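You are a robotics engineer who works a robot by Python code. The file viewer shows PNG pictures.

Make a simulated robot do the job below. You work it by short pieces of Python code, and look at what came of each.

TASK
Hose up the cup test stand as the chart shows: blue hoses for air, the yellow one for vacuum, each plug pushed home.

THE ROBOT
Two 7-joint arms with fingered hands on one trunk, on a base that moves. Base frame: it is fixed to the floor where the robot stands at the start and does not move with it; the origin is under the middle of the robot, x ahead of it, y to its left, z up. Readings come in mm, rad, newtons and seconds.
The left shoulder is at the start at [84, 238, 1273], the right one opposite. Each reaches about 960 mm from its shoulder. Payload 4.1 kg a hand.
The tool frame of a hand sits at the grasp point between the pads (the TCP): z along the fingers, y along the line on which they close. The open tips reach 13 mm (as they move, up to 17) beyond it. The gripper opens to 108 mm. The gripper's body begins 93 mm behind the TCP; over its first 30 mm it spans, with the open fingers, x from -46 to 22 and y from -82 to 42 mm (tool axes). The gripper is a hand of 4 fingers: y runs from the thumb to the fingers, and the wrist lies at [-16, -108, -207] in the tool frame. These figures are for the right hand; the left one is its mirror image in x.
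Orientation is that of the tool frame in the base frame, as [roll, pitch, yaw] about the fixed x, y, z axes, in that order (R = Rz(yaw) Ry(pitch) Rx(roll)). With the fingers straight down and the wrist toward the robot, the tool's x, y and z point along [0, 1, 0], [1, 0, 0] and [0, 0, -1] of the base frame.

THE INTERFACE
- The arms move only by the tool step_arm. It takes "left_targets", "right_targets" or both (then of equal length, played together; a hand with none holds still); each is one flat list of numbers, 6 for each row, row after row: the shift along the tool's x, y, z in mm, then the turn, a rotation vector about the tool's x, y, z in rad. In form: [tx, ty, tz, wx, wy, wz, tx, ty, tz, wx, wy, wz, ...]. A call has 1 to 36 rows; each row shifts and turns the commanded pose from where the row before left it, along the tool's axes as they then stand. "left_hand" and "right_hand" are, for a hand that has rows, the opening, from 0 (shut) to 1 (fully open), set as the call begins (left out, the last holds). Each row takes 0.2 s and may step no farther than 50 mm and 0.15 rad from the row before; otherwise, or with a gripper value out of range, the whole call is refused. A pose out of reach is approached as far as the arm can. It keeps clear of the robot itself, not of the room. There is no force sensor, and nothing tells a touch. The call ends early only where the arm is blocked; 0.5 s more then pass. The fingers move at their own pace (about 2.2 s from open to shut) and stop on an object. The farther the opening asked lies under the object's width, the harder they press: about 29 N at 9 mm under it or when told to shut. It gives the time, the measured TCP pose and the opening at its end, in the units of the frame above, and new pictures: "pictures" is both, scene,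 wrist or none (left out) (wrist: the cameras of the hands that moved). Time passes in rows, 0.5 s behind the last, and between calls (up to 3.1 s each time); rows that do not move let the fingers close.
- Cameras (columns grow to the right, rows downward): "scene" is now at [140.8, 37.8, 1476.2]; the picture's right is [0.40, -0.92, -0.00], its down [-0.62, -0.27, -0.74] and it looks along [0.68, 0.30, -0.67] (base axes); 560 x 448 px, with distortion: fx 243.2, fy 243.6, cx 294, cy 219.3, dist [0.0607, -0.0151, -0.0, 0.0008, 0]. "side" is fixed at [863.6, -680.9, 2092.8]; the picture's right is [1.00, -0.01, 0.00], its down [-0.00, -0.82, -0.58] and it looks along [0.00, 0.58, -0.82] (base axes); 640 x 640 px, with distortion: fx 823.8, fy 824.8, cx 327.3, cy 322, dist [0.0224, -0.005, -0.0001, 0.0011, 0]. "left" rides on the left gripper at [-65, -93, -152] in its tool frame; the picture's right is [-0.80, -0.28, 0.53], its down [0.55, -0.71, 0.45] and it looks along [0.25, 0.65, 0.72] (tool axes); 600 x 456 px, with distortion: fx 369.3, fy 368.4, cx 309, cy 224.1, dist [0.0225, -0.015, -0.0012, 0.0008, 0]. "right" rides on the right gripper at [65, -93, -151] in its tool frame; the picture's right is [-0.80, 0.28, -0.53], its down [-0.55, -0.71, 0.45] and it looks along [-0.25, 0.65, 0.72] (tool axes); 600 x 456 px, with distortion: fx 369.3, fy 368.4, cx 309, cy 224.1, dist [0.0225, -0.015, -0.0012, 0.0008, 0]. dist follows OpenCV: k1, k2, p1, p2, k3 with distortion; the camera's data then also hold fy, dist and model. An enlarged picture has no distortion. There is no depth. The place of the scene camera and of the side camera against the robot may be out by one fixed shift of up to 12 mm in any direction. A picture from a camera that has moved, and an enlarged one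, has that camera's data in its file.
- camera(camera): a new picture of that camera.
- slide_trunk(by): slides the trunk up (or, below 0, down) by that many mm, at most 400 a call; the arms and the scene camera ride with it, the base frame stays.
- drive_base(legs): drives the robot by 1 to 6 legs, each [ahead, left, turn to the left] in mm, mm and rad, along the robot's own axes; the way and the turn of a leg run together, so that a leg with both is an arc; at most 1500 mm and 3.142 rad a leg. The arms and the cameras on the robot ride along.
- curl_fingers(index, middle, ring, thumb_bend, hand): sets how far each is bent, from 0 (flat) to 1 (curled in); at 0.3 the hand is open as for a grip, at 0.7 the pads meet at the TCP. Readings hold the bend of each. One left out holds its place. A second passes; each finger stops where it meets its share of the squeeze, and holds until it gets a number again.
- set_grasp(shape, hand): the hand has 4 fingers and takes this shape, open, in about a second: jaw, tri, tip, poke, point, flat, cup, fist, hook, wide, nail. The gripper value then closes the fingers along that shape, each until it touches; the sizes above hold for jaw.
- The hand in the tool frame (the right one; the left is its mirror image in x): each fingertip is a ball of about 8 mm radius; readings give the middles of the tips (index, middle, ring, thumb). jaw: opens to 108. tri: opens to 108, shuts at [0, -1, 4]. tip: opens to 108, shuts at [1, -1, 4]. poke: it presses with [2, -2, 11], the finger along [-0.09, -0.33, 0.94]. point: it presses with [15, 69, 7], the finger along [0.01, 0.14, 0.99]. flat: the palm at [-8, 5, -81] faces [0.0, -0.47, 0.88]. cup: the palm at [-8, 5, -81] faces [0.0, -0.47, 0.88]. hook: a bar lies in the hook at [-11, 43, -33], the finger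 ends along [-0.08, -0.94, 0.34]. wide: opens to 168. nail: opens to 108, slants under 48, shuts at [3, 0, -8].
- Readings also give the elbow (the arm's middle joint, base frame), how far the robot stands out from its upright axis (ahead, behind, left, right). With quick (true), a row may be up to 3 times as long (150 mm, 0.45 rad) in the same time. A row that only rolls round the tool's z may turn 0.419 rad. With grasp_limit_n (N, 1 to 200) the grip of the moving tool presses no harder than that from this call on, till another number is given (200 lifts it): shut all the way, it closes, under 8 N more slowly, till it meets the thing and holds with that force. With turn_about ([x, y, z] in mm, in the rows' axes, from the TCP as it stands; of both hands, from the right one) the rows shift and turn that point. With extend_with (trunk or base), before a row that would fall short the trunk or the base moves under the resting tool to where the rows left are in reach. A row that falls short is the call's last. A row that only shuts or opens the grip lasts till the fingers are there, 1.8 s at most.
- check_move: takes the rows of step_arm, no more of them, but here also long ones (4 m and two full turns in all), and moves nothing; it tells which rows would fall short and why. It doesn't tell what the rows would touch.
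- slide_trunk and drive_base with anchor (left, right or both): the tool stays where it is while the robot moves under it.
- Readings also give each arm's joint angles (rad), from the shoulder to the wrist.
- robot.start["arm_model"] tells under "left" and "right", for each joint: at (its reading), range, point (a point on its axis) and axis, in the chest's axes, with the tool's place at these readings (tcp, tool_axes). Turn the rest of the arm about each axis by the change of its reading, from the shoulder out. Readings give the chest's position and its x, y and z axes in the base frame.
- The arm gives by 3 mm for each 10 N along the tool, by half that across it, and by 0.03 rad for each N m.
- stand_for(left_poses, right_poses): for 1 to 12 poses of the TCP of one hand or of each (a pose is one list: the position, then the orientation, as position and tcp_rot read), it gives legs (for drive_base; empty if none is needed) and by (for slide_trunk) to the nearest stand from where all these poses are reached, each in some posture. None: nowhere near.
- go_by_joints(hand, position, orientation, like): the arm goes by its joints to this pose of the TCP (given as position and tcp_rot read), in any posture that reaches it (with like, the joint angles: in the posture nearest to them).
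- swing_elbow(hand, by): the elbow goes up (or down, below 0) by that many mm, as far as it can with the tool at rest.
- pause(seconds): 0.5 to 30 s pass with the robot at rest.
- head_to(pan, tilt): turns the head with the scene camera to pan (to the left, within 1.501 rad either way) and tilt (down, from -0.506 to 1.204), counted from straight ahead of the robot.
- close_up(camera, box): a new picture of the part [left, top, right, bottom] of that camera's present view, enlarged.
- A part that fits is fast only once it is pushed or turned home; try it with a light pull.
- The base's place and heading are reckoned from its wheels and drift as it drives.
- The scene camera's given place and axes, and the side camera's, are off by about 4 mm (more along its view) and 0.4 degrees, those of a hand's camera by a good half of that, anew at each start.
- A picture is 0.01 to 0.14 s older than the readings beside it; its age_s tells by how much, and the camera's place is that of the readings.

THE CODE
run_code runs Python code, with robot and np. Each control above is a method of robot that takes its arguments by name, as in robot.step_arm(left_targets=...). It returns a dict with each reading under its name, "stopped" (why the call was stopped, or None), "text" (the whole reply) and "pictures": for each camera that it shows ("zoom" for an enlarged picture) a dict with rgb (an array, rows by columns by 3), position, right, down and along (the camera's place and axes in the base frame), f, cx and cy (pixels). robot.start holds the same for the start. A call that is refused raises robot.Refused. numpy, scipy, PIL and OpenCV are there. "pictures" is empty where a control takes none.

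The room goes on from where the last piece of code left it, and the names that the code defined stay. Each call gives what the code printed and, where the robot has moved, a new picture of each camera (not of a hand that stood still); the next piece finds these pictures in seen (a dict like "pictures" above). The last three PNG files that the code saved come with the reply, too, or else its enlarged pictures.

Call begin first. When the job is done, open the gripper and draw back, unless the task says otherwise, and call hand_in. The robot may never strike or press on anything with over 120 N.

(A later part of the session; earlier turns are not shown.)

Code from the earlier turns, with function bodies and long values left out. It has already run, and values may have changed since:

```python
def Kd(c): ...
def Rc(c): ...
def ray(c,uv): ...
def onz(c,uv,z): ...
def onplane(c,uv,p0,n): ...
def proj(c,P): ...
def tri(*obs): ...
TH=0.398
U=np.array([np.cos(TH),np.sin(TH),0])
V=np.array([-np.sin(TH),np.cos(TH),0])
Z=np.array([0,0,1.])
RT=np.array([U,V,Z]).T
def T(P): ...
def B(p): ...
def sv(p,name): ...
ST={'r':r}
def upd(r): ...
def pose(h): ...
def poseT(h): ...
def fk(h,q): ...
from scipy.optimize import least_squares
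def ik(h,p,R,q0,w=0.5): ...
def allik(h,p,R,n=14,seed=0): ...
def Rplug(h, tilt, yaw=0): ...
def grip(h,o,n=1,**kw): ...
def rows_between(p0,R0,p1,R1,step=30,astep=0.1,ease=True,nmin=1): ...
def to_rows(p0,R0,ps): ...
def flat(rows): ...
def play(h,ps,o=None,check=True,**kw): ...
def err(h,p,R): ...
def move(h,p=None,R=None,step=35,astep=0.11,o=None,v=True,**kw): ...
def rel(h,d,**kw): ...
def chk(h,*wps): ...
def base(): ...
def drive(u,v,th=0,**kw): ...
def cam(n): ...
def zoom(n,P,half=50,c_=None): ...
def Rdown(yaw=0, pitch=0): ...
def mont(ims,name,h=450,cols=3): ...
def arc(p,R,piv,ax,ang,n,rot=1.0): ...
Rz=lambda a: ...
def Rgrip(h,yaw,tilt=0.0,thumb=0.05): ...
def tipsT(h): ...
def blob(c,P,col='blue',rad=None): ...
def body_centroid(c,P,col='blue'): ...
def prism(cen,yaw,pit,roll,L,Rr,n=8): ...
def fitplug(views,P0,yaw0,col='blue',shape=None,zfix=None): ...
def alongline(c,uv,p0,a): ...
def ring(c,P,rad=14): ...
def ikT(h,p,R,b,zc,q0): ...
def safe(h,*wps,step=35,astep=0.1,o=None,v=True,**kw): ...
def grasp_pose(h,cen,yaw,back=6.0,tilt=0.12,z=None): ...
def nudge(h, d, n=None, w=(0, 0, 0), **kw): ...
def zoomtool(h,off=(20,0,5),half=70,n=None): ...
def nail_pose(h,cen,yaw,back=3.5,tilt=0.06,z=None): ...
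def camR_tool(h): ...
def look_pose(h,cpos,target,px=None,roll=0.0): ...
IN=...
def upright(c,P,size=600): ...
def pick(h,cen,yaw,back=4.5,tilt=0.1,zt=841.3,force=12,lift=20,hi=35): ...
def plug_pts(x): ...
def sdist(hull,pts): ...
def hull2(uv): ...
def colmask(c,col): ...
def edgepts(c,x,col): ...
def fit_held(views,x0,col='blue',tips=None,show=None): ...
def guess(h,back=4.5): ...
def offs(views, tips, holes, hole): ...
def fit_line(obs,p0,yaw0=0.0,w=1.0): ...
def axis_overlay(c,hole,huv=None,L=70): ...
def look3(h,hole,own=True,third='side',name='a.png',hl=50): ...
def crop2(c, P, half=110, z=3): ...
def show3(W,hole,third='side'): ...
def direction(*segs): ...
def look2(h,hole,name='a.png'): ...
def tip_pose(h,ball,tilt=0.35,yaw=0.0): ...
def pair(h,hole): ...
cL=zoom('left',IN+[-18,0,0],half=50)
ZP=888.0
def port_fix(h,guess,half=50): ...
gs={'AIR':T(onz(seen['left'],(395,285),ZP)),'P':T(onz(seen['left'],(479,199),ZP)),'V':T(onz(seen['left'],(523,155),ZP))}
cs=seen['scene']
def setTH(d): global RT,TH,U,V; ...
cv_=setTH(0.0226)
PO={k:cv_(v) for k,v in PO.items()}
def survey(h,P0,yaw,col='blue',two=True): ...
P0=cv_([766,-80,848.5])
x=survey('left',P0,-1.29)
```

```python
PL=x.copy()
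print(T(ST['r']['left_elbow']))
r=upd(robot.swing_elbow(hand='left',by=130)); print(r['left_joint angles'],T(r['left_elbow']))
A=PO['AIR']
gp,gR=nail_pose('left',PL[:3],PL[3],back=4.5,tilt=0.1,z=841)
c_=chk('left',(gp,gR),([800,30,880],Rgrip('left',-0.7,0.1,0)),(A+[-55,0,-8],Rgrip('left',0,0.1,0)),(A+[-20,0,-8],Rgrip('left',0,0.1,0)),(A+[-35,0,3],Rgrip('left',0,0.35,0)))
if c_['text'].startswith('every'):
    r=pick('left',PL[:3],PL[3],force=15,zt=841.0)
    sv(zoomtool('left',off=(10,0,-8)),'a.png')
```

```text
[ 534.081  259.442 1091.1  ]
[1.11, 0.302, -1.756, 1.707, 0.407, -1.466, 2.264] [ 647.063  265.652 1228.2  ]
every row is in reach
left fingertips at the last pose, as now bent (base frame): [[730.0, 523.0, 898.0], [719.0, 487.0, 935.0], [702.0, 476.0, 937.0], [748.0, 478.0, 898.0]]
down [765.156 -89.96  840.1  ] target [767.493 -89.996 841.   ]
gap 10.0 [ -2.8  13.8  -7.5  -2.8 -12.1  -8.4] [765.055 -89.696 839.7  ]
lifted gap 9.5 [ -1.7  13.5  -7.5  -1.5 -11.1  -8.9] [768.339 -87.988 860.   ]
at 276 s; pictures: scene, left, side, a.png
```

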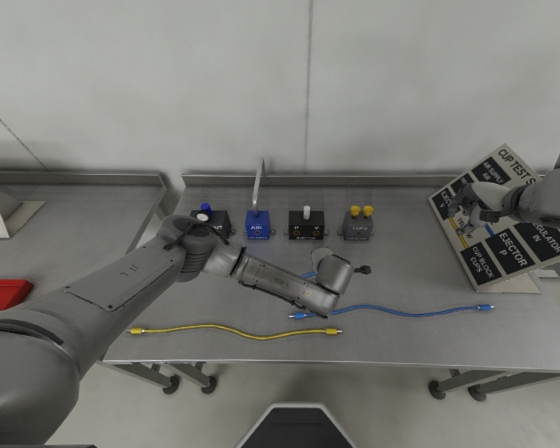

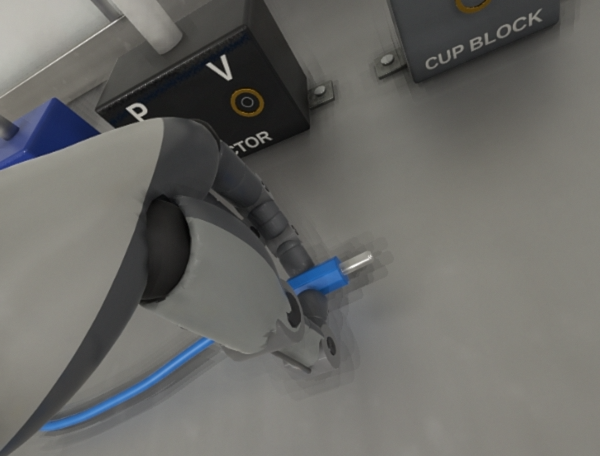

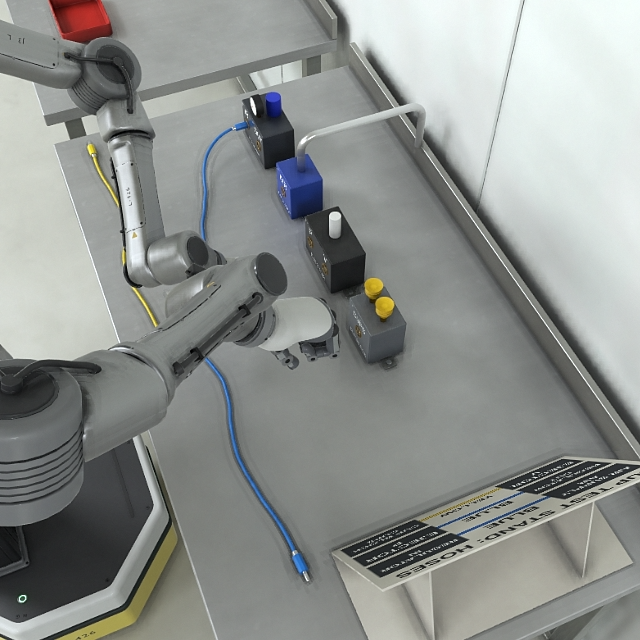

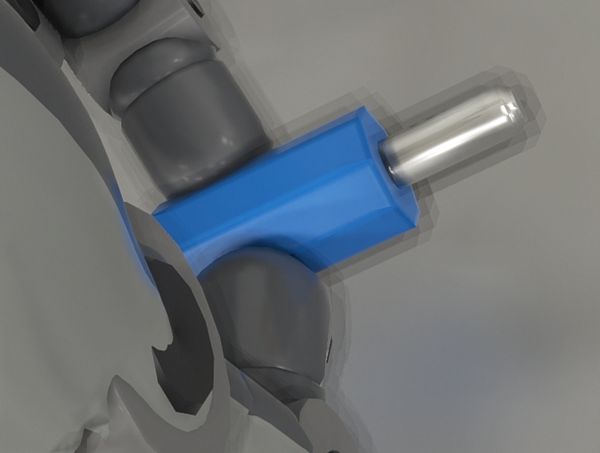

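```python
r=safe('left',([745,-10,872],Rgrip('left',-0.75,0.1,0)),([765,110,876],Rgrip('left',-0.2,0.1,0)),(A+[-58,0,-8.5],Rgrip('left',0,0.1,0)),step=20,astep=0.08)
lp,lR,a_=look_pose('right',[750,-195,990],A+[-28,0,-2]); print(lp,a_,lp+lR@[-16,-108,-207])
r=safe('right',([770,-200,1080],Rdown(0.6,0.4)),(lp,lR),o=0.3)
def views(h,hole,half_own=62):
    oth='left' if h=='right' else 'right'
    p,R=poseT(h)
    own=zoom(h,hole+[-26,0,0],half=half_own); ob=zoom(oth,hole+[-34,0,0],half=52)
    sv(np.hstack([own['rgb'],ob['rgb']]),'a.png'); return own,ob
own,ob=views('left',A)
```

```text
left at [856.3 155.3 881.3] err [ 0.1  2.6 -1.8] [-0.006 -0.006 -0.003] q [ 0.91  0.35 -1.34  1.32  0.68 -1.85  2.78] elb [ 609.  305. 1176.] gap 8.9
[875.013 -57.493 956.256] [1.19  0.827] [ 806.125 -272.785 1016.862]
right at [875.8 -57.4 955.1] err [-0.8 -0.1  1.2] [-0.001  0.     0.002] q [ 1.01  0.74 -1.6   1.09 -2.56 -0.76 -2.46] elb [ 615. -413. 1257.] gap 32.6
at 287 s; pictures: scene, right, left, side, a.png
```

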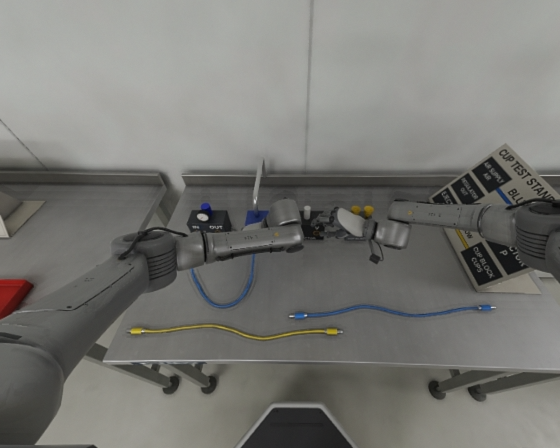

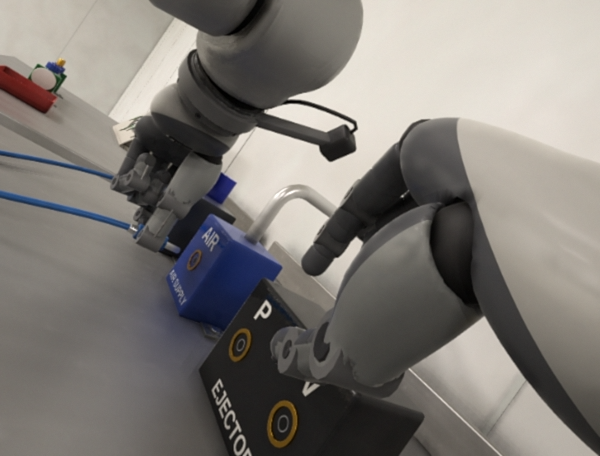

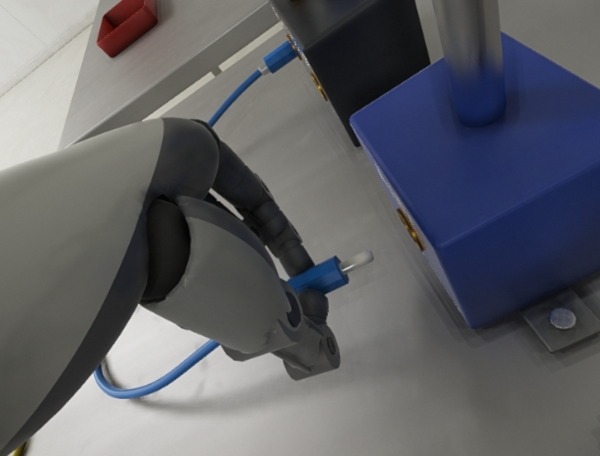

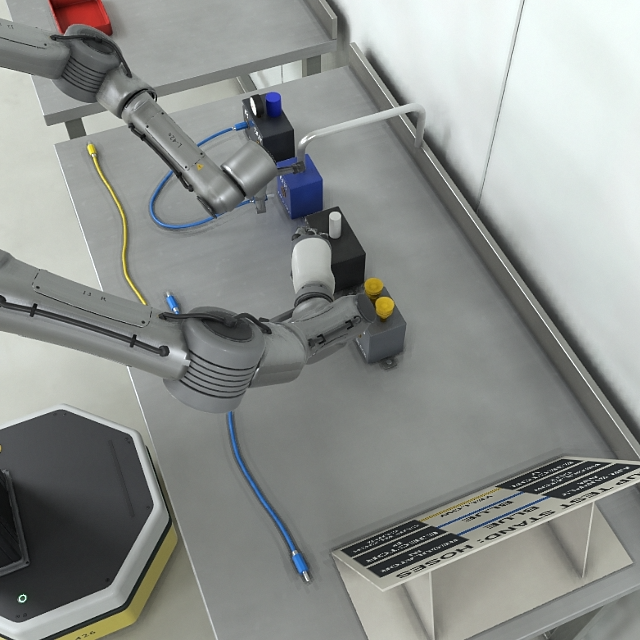

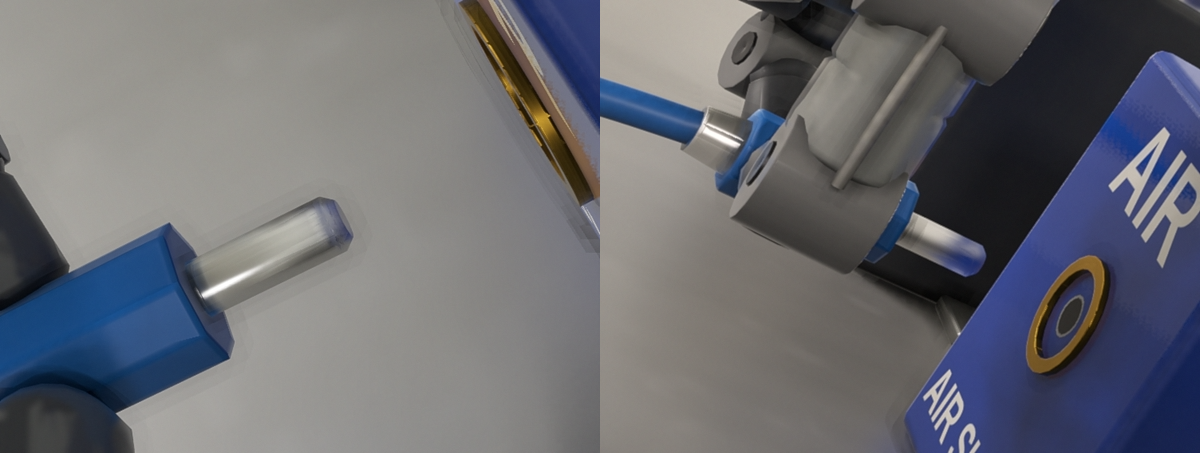

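```python
d=offs([own,ob],[(341,218),(378,262)],[(537,98),(470,315)],A)
a=direction((ob,(94,128),(378,262)),(own,(70,271),(168,224)),(own,(120,411),(230,357)))
a2=direction((ob,(94,128),(378,262)),(own,(202,288),(341,218)))
sv(np.hstack([axis_overlay(own,A,(537,98)),axis_overlay(ob,A,(470,315),L=80)]),'a.png')
```

```text
tip-hole [-21.51  -2.84   2.49] res [ 0.31  0.02 -0.17 -0.25]
dir yaw -0.079 pitch 0.020
dir yaw -0.061 pitch 0.017
at 287 s; pictures: a.png
```

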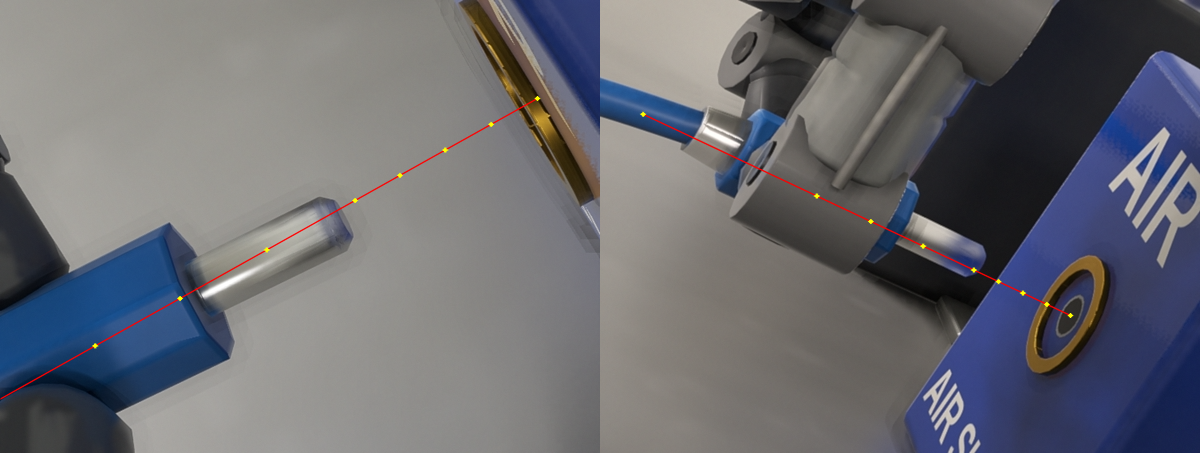

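```python
def correct(h,d,a,adv,Lt=36.0):
    # turn the plug onto +u about the TCP, and cancel the tip's cross offset
    w=np.cross(a,[1,0,0]); p,R=poseT(h); arm=R@[2 if h=='right' else -2,0,-8.5]+a*(Lt-2)
    dd=np.array([adv,-d[1],-d[2]])-np.cross(w,arm)*[0,1,1]
    print('corr',dd.round(2),w.round(3)); return nudge(h,dd,w=w,n=3)
print(correct('left',d,(a+a2)/2,10))
def views(h,hole,c0=-18):
    oth='left' if h=='right' else 'right'
    own=zoom(h,hole+[c0,0,0],half=56); ob=zoom(oth,hole+[c0-8,0,0],half=50)
    ob=crop2(ob,hole+[c0-10,0,0],half=225,z=2)
    im=np.zeros((900,1500,3),np.uint8); im[:own['rgb'].shape[0],:600]=own['rgb']; im[:,600:]=ob['rgb']
    sv(im,'a.png'); return own,ob
own,ob=views('left',A); print(ST['r']['left_joint angles'])
```

```text
corr [10.    0.38 -1.84] [-0.     0.019  0.07 ]
[866.281 156.204 876.6  ]
[0.923, 0.316, -1.321, 1.229, 0.709, -1.848, 2.78]
at 288 s; pictures: scene, left, side, a.png
```

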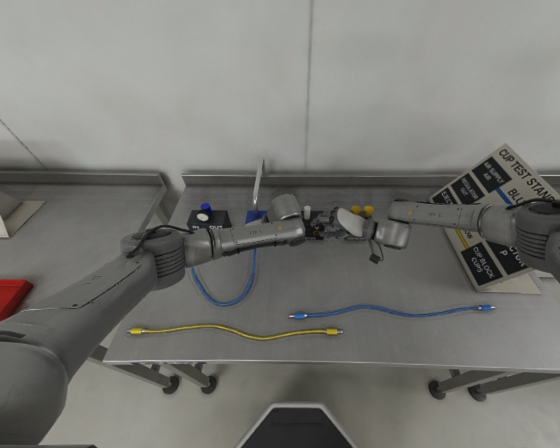

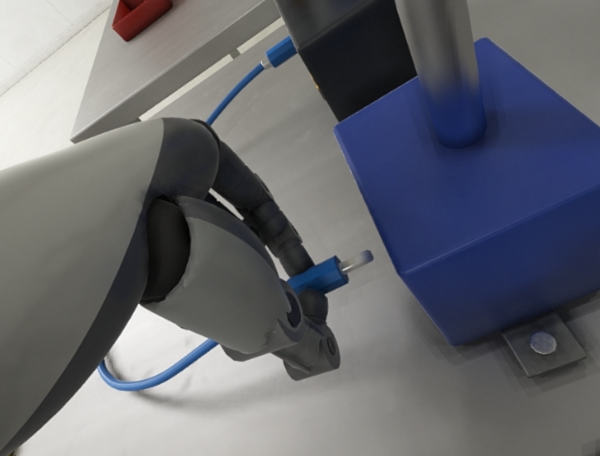

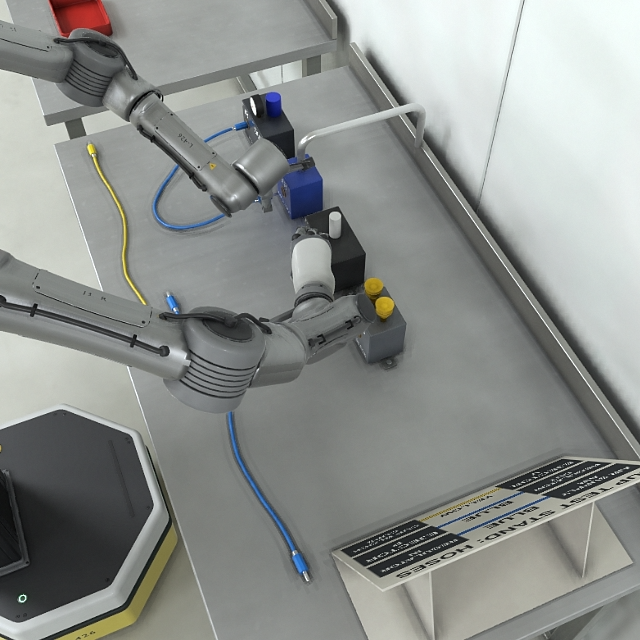

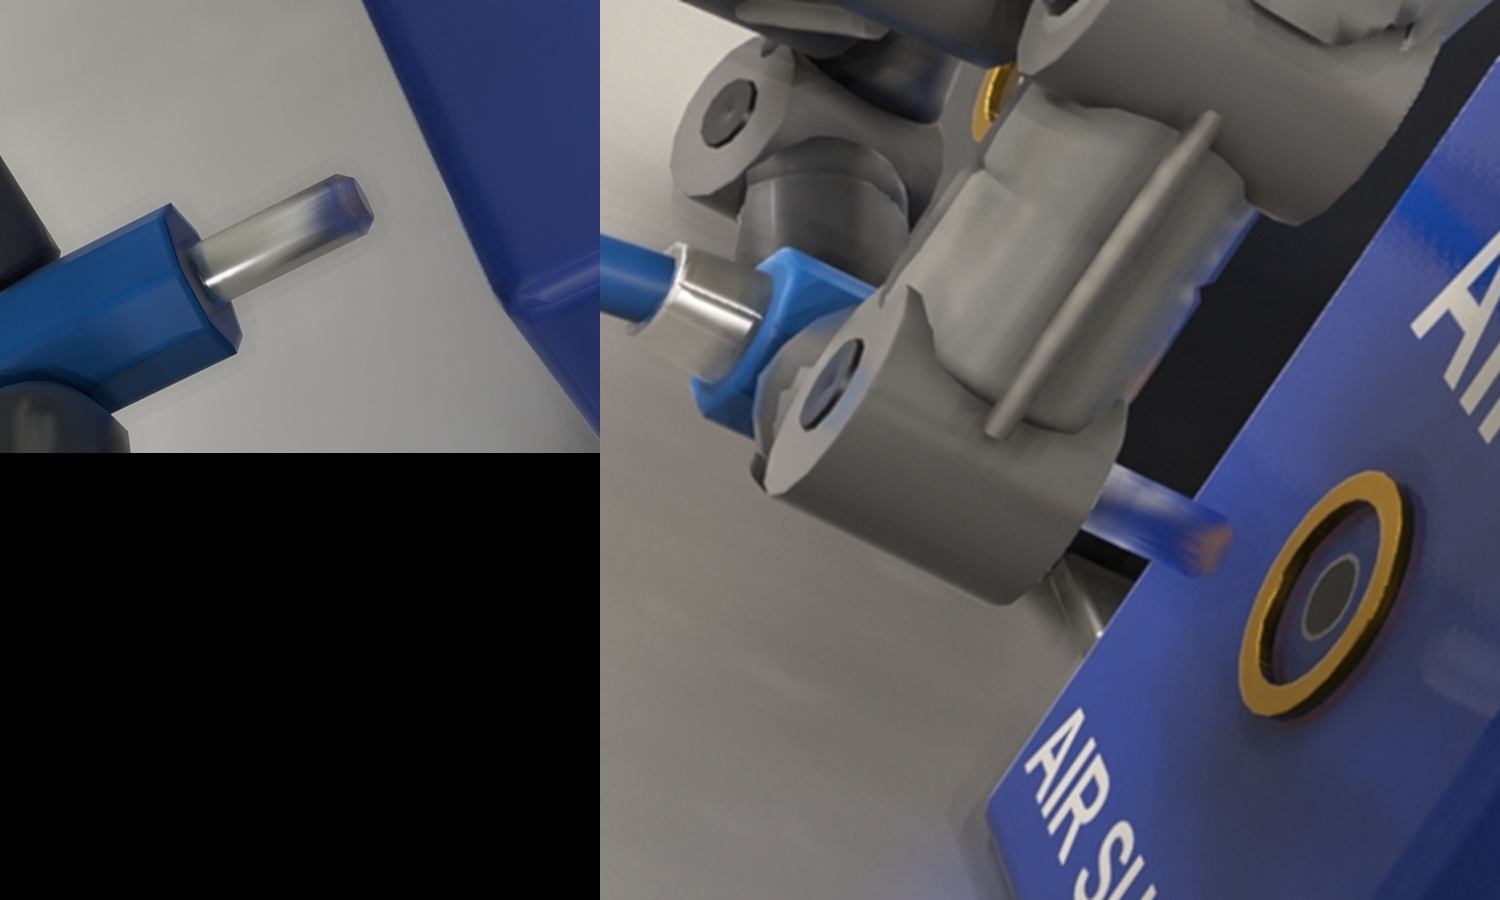

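```python
def offs1(c,tip,huv,hole,dv=0.0):
    def res(z):
        uv=proj(c,np.array([B(hole+[z[0],dv,z[1]]),B(hole)])); return (uv[0]-uv[1])-(np.array(tip,float)-huv)
    z=least_squares(res,[0,0]).x; print('tip-hole u,z',z.round(2),'(v taken as %.1f)'%dv); return np.array([z[0],dv,z[1]])
d=offs1(ob,(617,550),(732,597),A); offs1(ob,(617,550),(732,597),A,1.0)
a=direction((ob,(57,288),(617,550)),(own,(60,258),(172,204)),(own,(113,412),(236,353)))
SOFF=np.array([0,0,0.]); 
vs=zoom('side',[905,152,892],half=54); sv(crop2(vs,[905,152,892],half=100,z=3),'a.png')
```

```text
tip-hole u,z [-11.22  -0.56] (v taken as 0.0)
tip-hole u,z [-10.79  -0.85] (v taken as 1.0)
dir yaw -0.013 pitch 0.002
at 288 s; pictures: a.png
```

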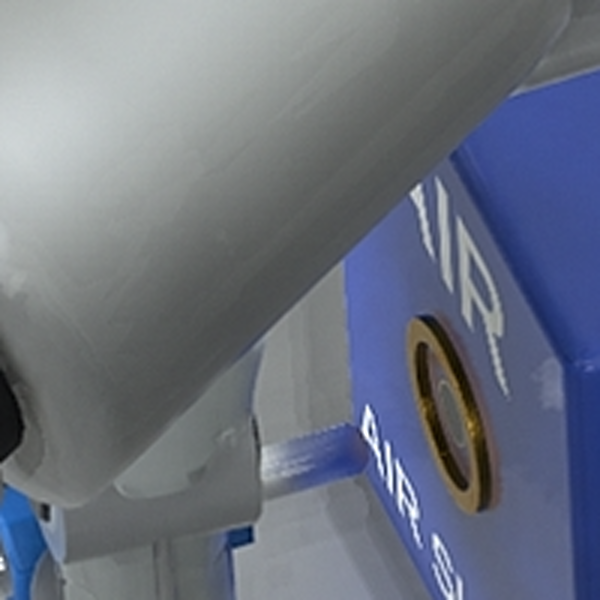

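```python
cs_=crop2(vs,[905,152,892],half=100,z=3)
d=offs([ob,cs_],[(617,550),(366,447)],[(732,597),(452,414)],A)
print(nudge('left',[7,-d[1],-d[2]],n=3))
print(nudge('left',[9,0,0],n=5))
def look_in(h,hole,huv=None):
    oth='left' if h=='right' else 'right'
    own=zoomtool(h,off=(10,0,-8)); ob=zoom(oth,hole+[-22,0,0],half=50)
    sv(np.hstack([own['rgb'],axis_overlay(ob,hole,None if huv is None else proj(ob,B(hole))[0]+huv*ob['f'])]),'a.png'); return own,ob
HUV=(np.array((732,597))-proj(ob,B(A))[0])/ob['f']
own,ob=look_in('left',A,HUV); print(ST['r']['left_finger_gap'])
```

```text
tip-hole [-10.99  -0.08  -0.61] res [ 0.21  0.18 -0.29 -0.02]
[873.389 156.421 877.5  ]
[880.418 157.44  879.6  ]
9.9
at 291 s; pictures: scene, left, side, a.png
```

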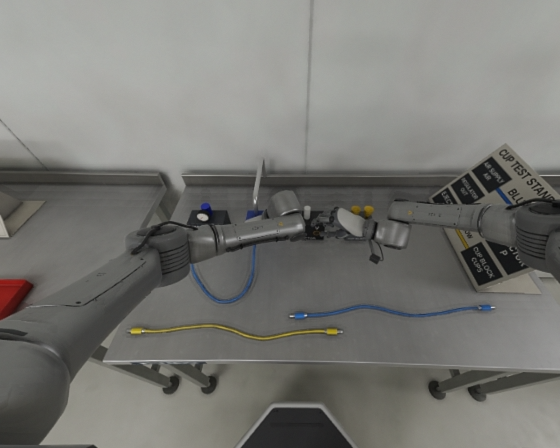

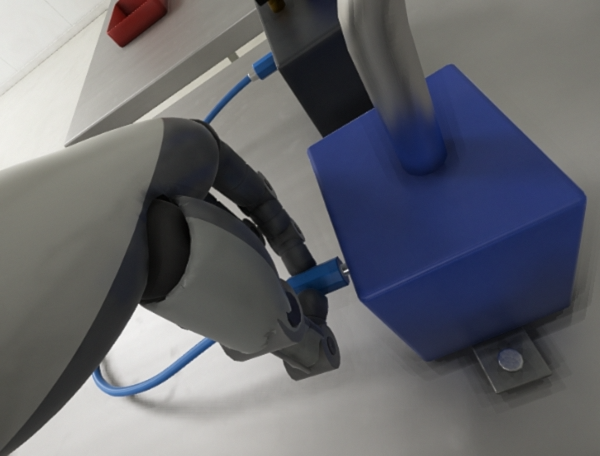

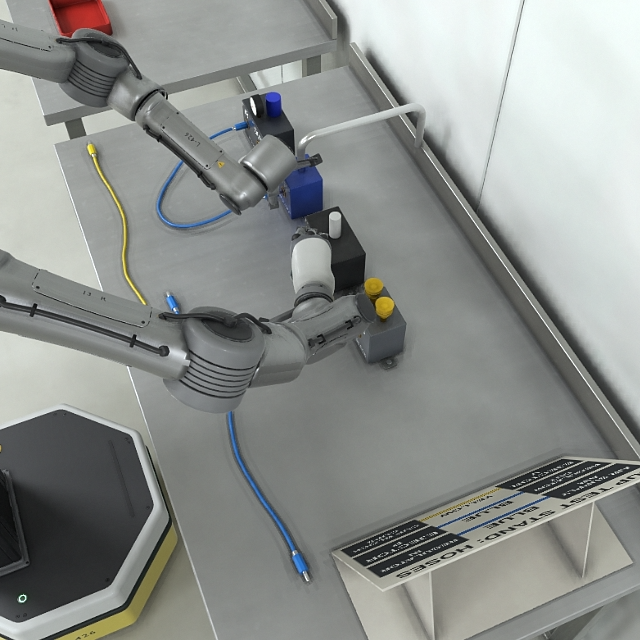

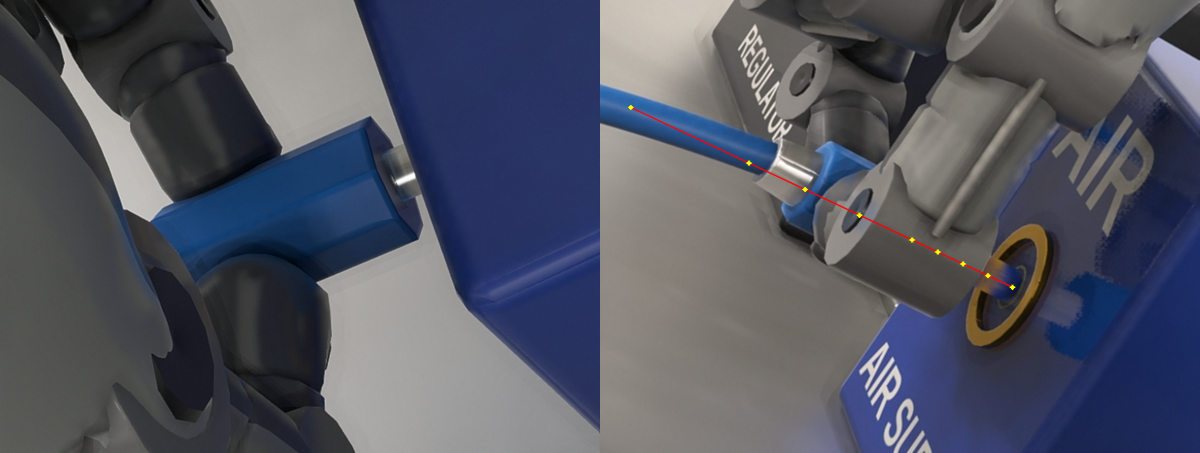

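```python
a=direction((ob,(166,167),(408,284)),(own,(282,152),(371,117)),(own,(318,280),(420,239)))
print(nudge('left',[1,a[1]*30*0.8,a[2]*30*0.8],n=2))
print(nudge('left',[6,0,0],n=4))
own,ob=look_in('left',A,HUV); print(ST['r']['left_finger_gap'])
```

```text
dir yaw -0.097 pitch 0.014
[881.785 155.843 877.8  ]
[886.392 154.877 876.9  ]
9.9
at 293 s; pictures: scene, left, side, a.png
```

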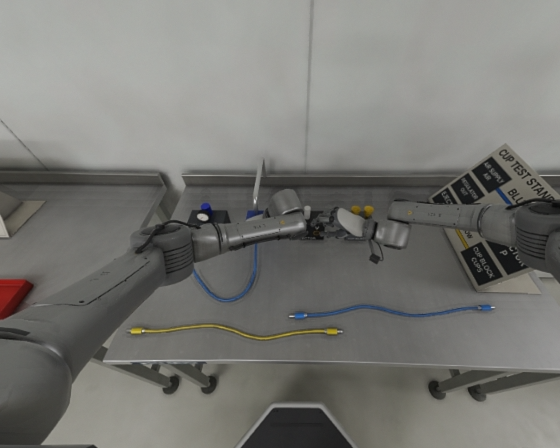

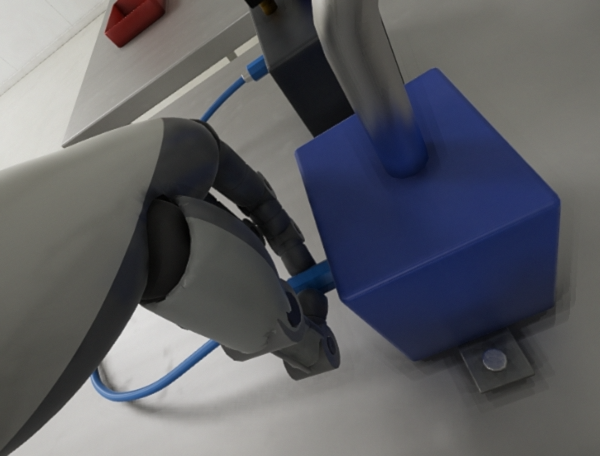

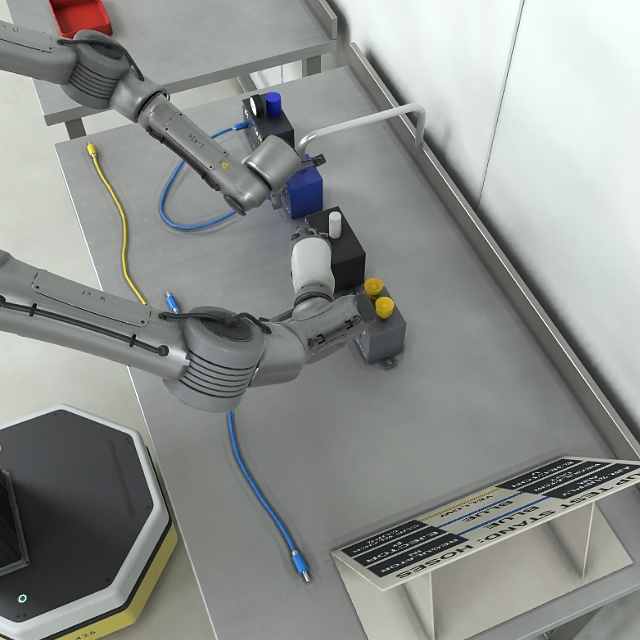

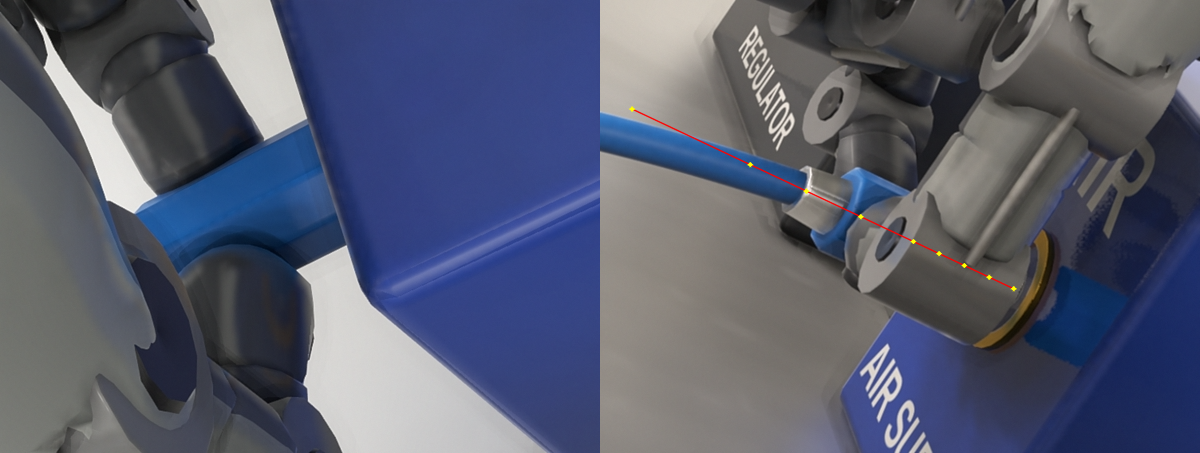

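```python
def to_ferrule(h,hole,v,gap=4.5,zb=886.7):
    r=grip(h,0.3)
    nudge(h,[-14,0,32],n=5); nudge(h,[-22,0,22],n=4)
    r=upd(robot.set_grasp(shape='tip',hand=h)); r=grip(h,0.27)
    tp_,tR=tip_pose(h,[hole[0]-gap-34.5,v,zb])
    r=safe(h,(tp_+[-8,0,32],tR),step=15,astep=0.06,v=False)
    if r is None: return
    r=safe(h,(tp_+[0,0,6],tR),step=8,v=False)
    e,_=err(h,tp_+[0,0,6],tR); nudge(h,np.array([0,0,-6])+0.6*e,n=2)
    print(tipsT(h)[[0,3]],ST['r'][h+'_joint angles'])
    oth='left' if h=='right' else 'right'
    cR=zoomtool(h,off=(12,0,4)); cL=zoom(oth,hole+[-25,0,0],half=50)
    sv(np.hstack([cR['rgb'],cL['rgb']]),'a.png')
to_ferrule('left',A,156.3,gap=5)
```

```text
[[874.06  177.727 885.412]
 [873.126 132.413 885.763]] [0.867, 0.382, -1.395, 1.405, 0.461, -1.819, 2.951]
at 305 s; pictures: scene, left, side, a.png
```

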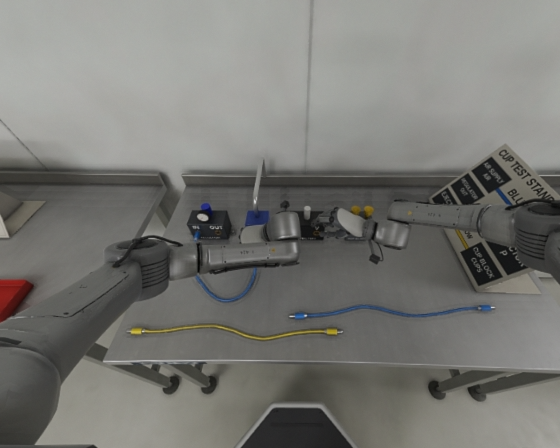

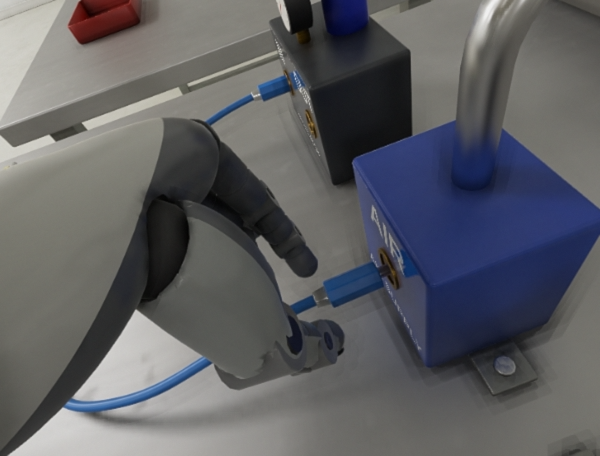

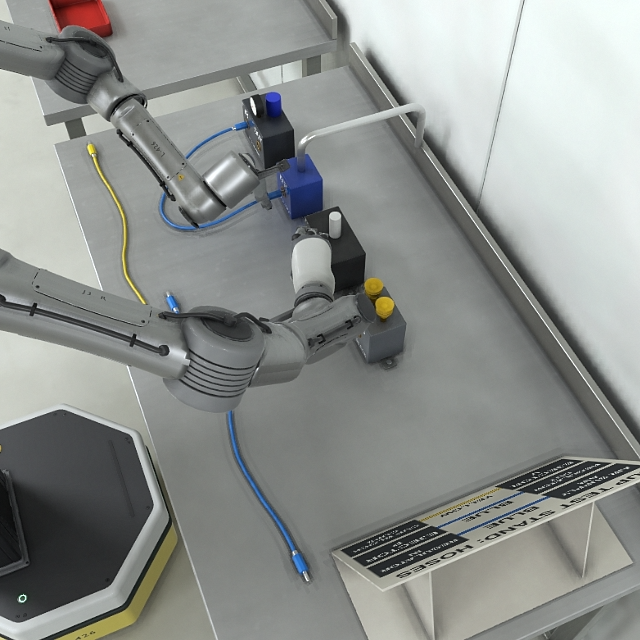

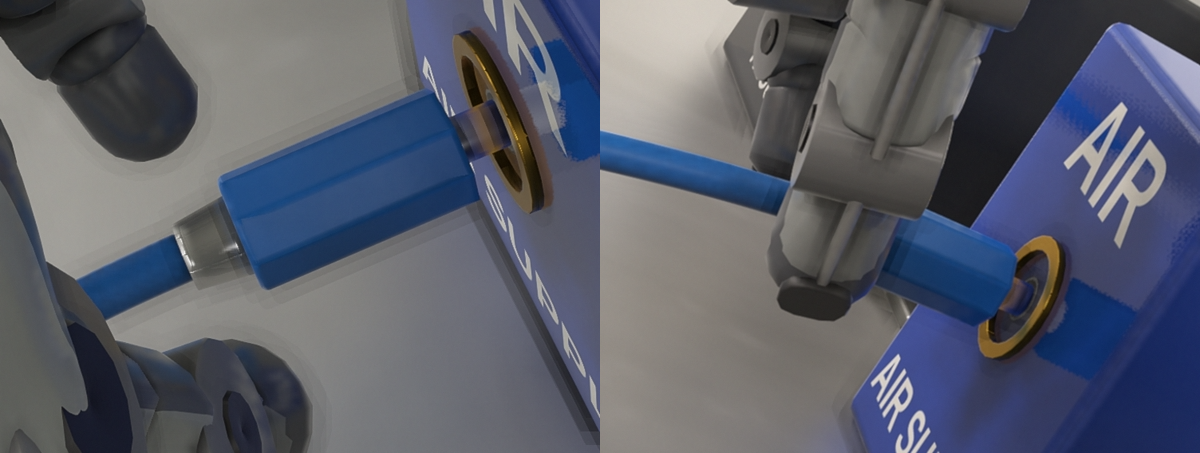

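```python
def push_home(h,hole,steps):
    r=grip(h,0.0,grasp_limit_n=16); r=upd(robot.pause(seconds=0.4)); print(r[h+'_finger_gap'],np.array(r[h+'_fingertips'])[[0,3]].ravel(),poseT(h)[0])
    ims=[pair(h,hole)]
    for s_ in steps:
        print(s_,nudge(h,[s_,0,0],n=max(2,int(abs(s_)/1.4))),ST['r'][h+'_finger_gap'],np.array(ST['r'][h+'_fingertips'])[[0,3]].ravel())
        ims.append(pair(h,hole))
    sv(np.hstack(ims[-3:]),'a.png')
push_home('left',A,[6,5])
```

```text
Traceback (most recent call last):
  File "code69", line 9, in <module>
    push_home('left',A,[6,5])
    ~~~~~~~~~^^^^^^^^^^^^^^^^
  File "code69", line 3, in push_home
    r=grip(h,0.0,grasp_limit_n=16); r=upd(robot.pause(seconds=0.4)); print(r[h+'_finger_gap'],np.array(r[h+'_fingertips'])[[0,3]].ravel(),poseT(h)[0])
                                          ~~~~~~~~~~~^^^^^^^^^^^^^
Refused: 0.4 is not a number from 0.5 to 30
at 307 s; pictures: scene, left, side
```

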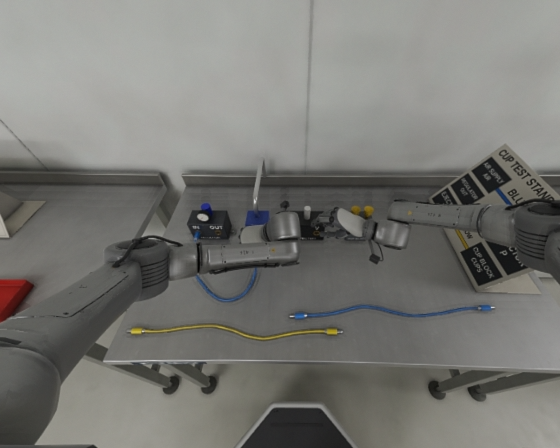

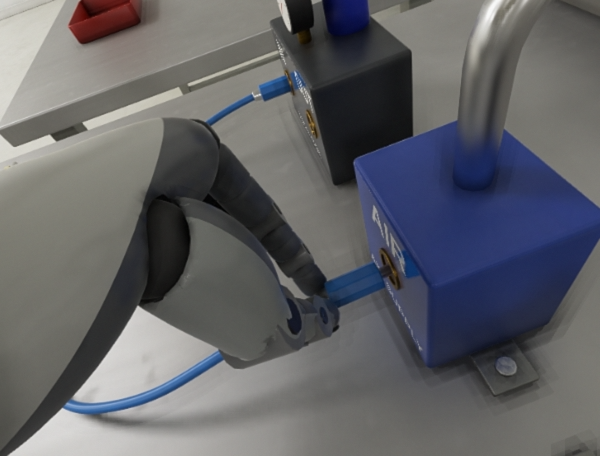

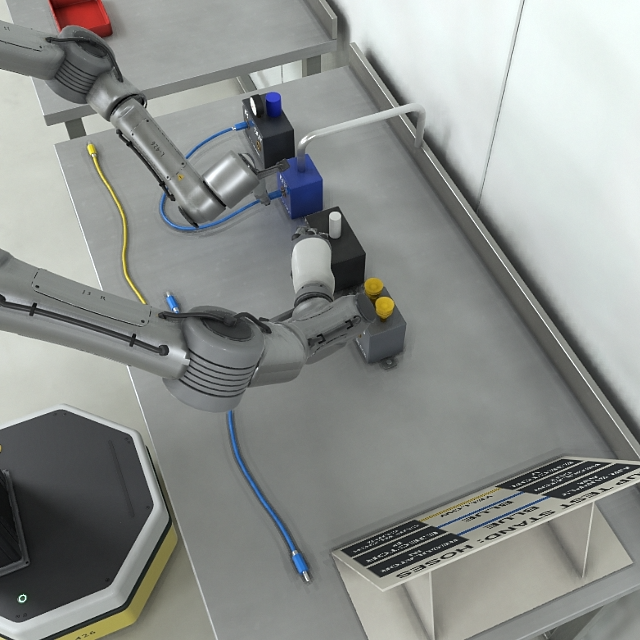

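```python
def push_home(h,hole,steps,close=True):
    if close: r=grip(h,0.0,grasp_limit_n=16)
    r=upd(robot.pause(seconds=0.5)); print(r[h+'_finger_gap'],np.array(r[h+'_fingertips'])[[0,3]].ravel(),poseT(h)[0])
    ims=[pair(h,hole)]
    for s_ in steps:
        print(s_,nudge(h,[s_,0,0],n=max(2,int(abs(s_)/1.4))),ST['r'][h+'_finger_gap'],np.array(ST['r'][h+'_fingertips'])[[0,3]].ravel())
        ims.append(pair(h,hole))
    sv(np.hstack(ims[-3:]),'a.png')
push_home('left',A,[6,5],close=False)
```

```text
3.1 [ -0.9   6.6   4.2  -0.6 -10.9   2.9] [870.862 156.894 890.3  ]
6 [873.115 156.544 889.8  ] 3.4 [ -1.6   8.1   4.8  -0.6 -10.9   2.9]
5 [879.145 155.819 891.2  ] 1.6 [ -1.3   9.8   5.9  -0.6 -10.9   2.9]
at 309 s; pictures: scene, left, side, a.png
```

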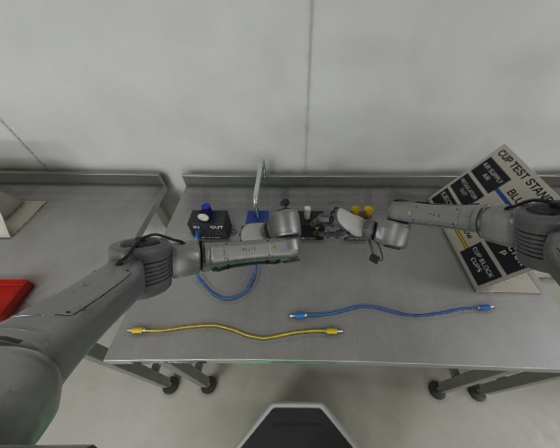

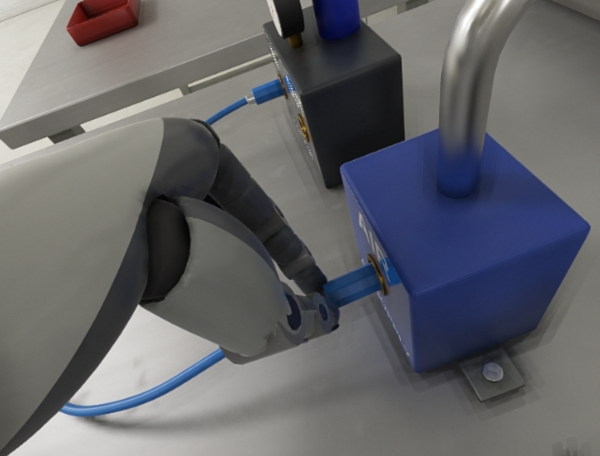

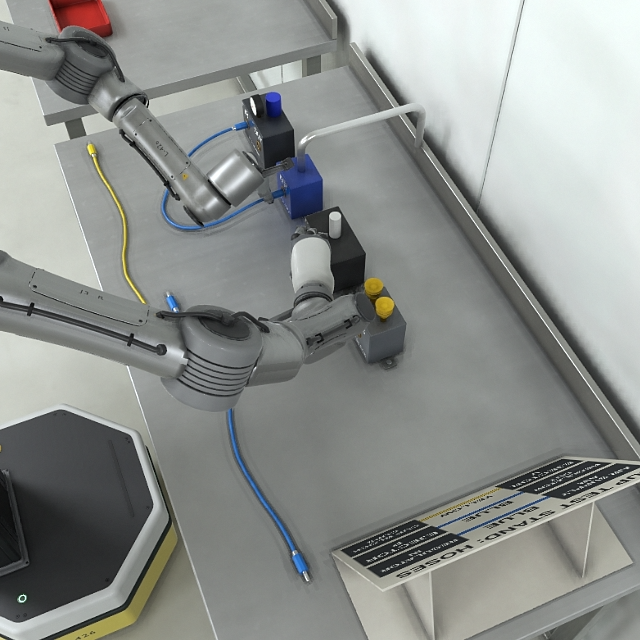

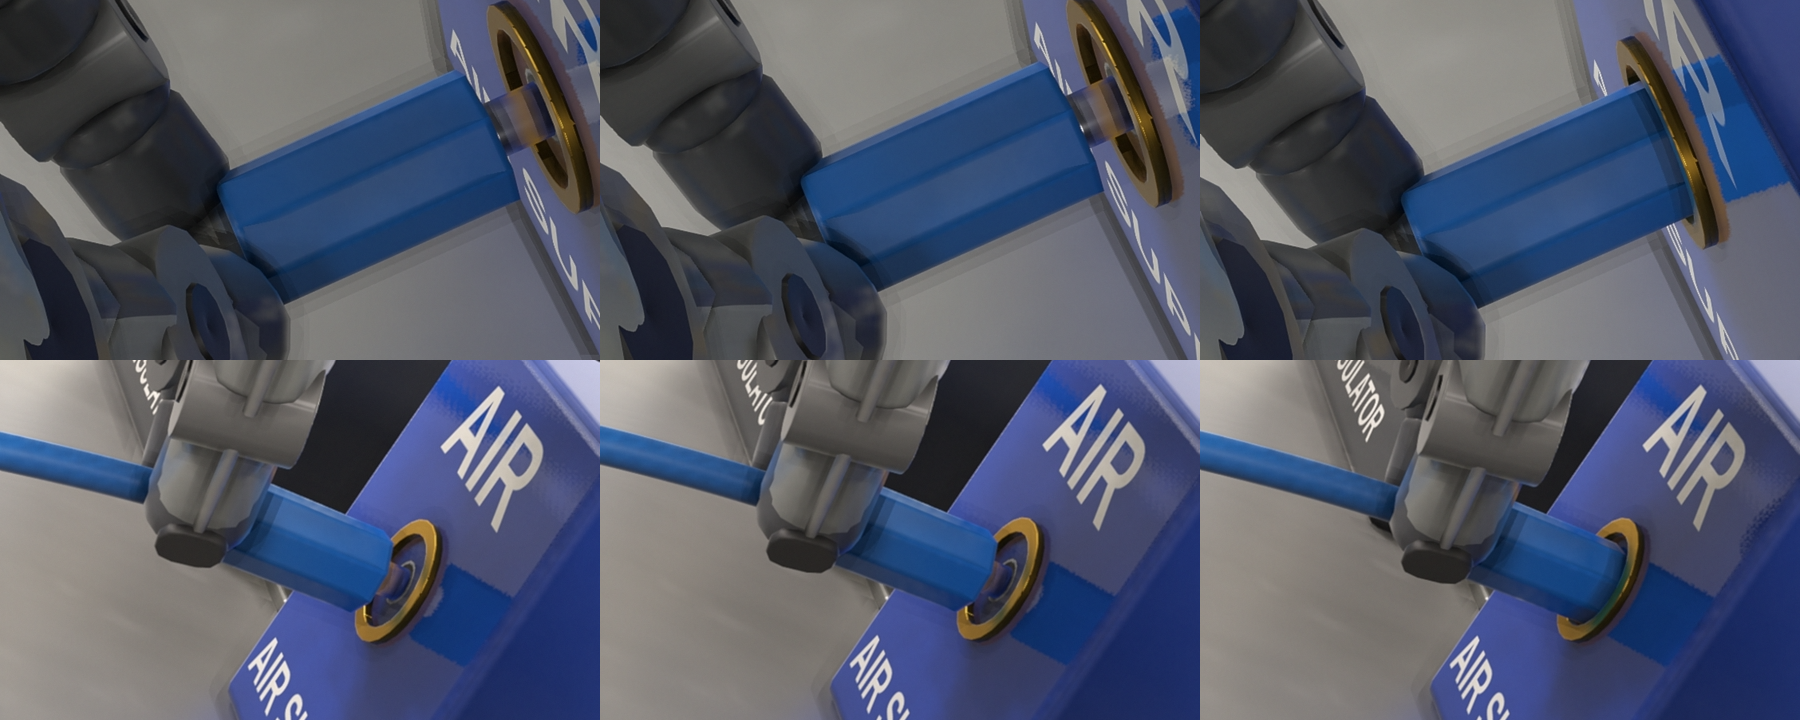

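```python
def finish(h,hole,extra=2.0,back=7.5):
    oth='left' if h=='right' else 'right'
    print(nudge(h,[extra,0,0],n=2)); i1=pair(h,hole)
    print(nudge(h,[-back,0,0],n=4)); i2=pair(h,hole)
    nudge(h,[2,0,0],n=1); grip(h,0.3); nudge(h,[-15,0,45],n=5)
    cR=zoom(h,hole+[-15,0,0],half=60); cL=zoom(oth,hole+[-20,0,0],half=50)
    sv(np.hstack([i1,i2,np.vstack([cR['rgb'][40:400],cL['rgb'][60:420]])]),'a.png')
finish('left',A)
```

```text
[879.5   155.879 891.1  ]
[877.525 158.076 890.4  ]
at 314 s; pictures: scene, left, side, a.png
```

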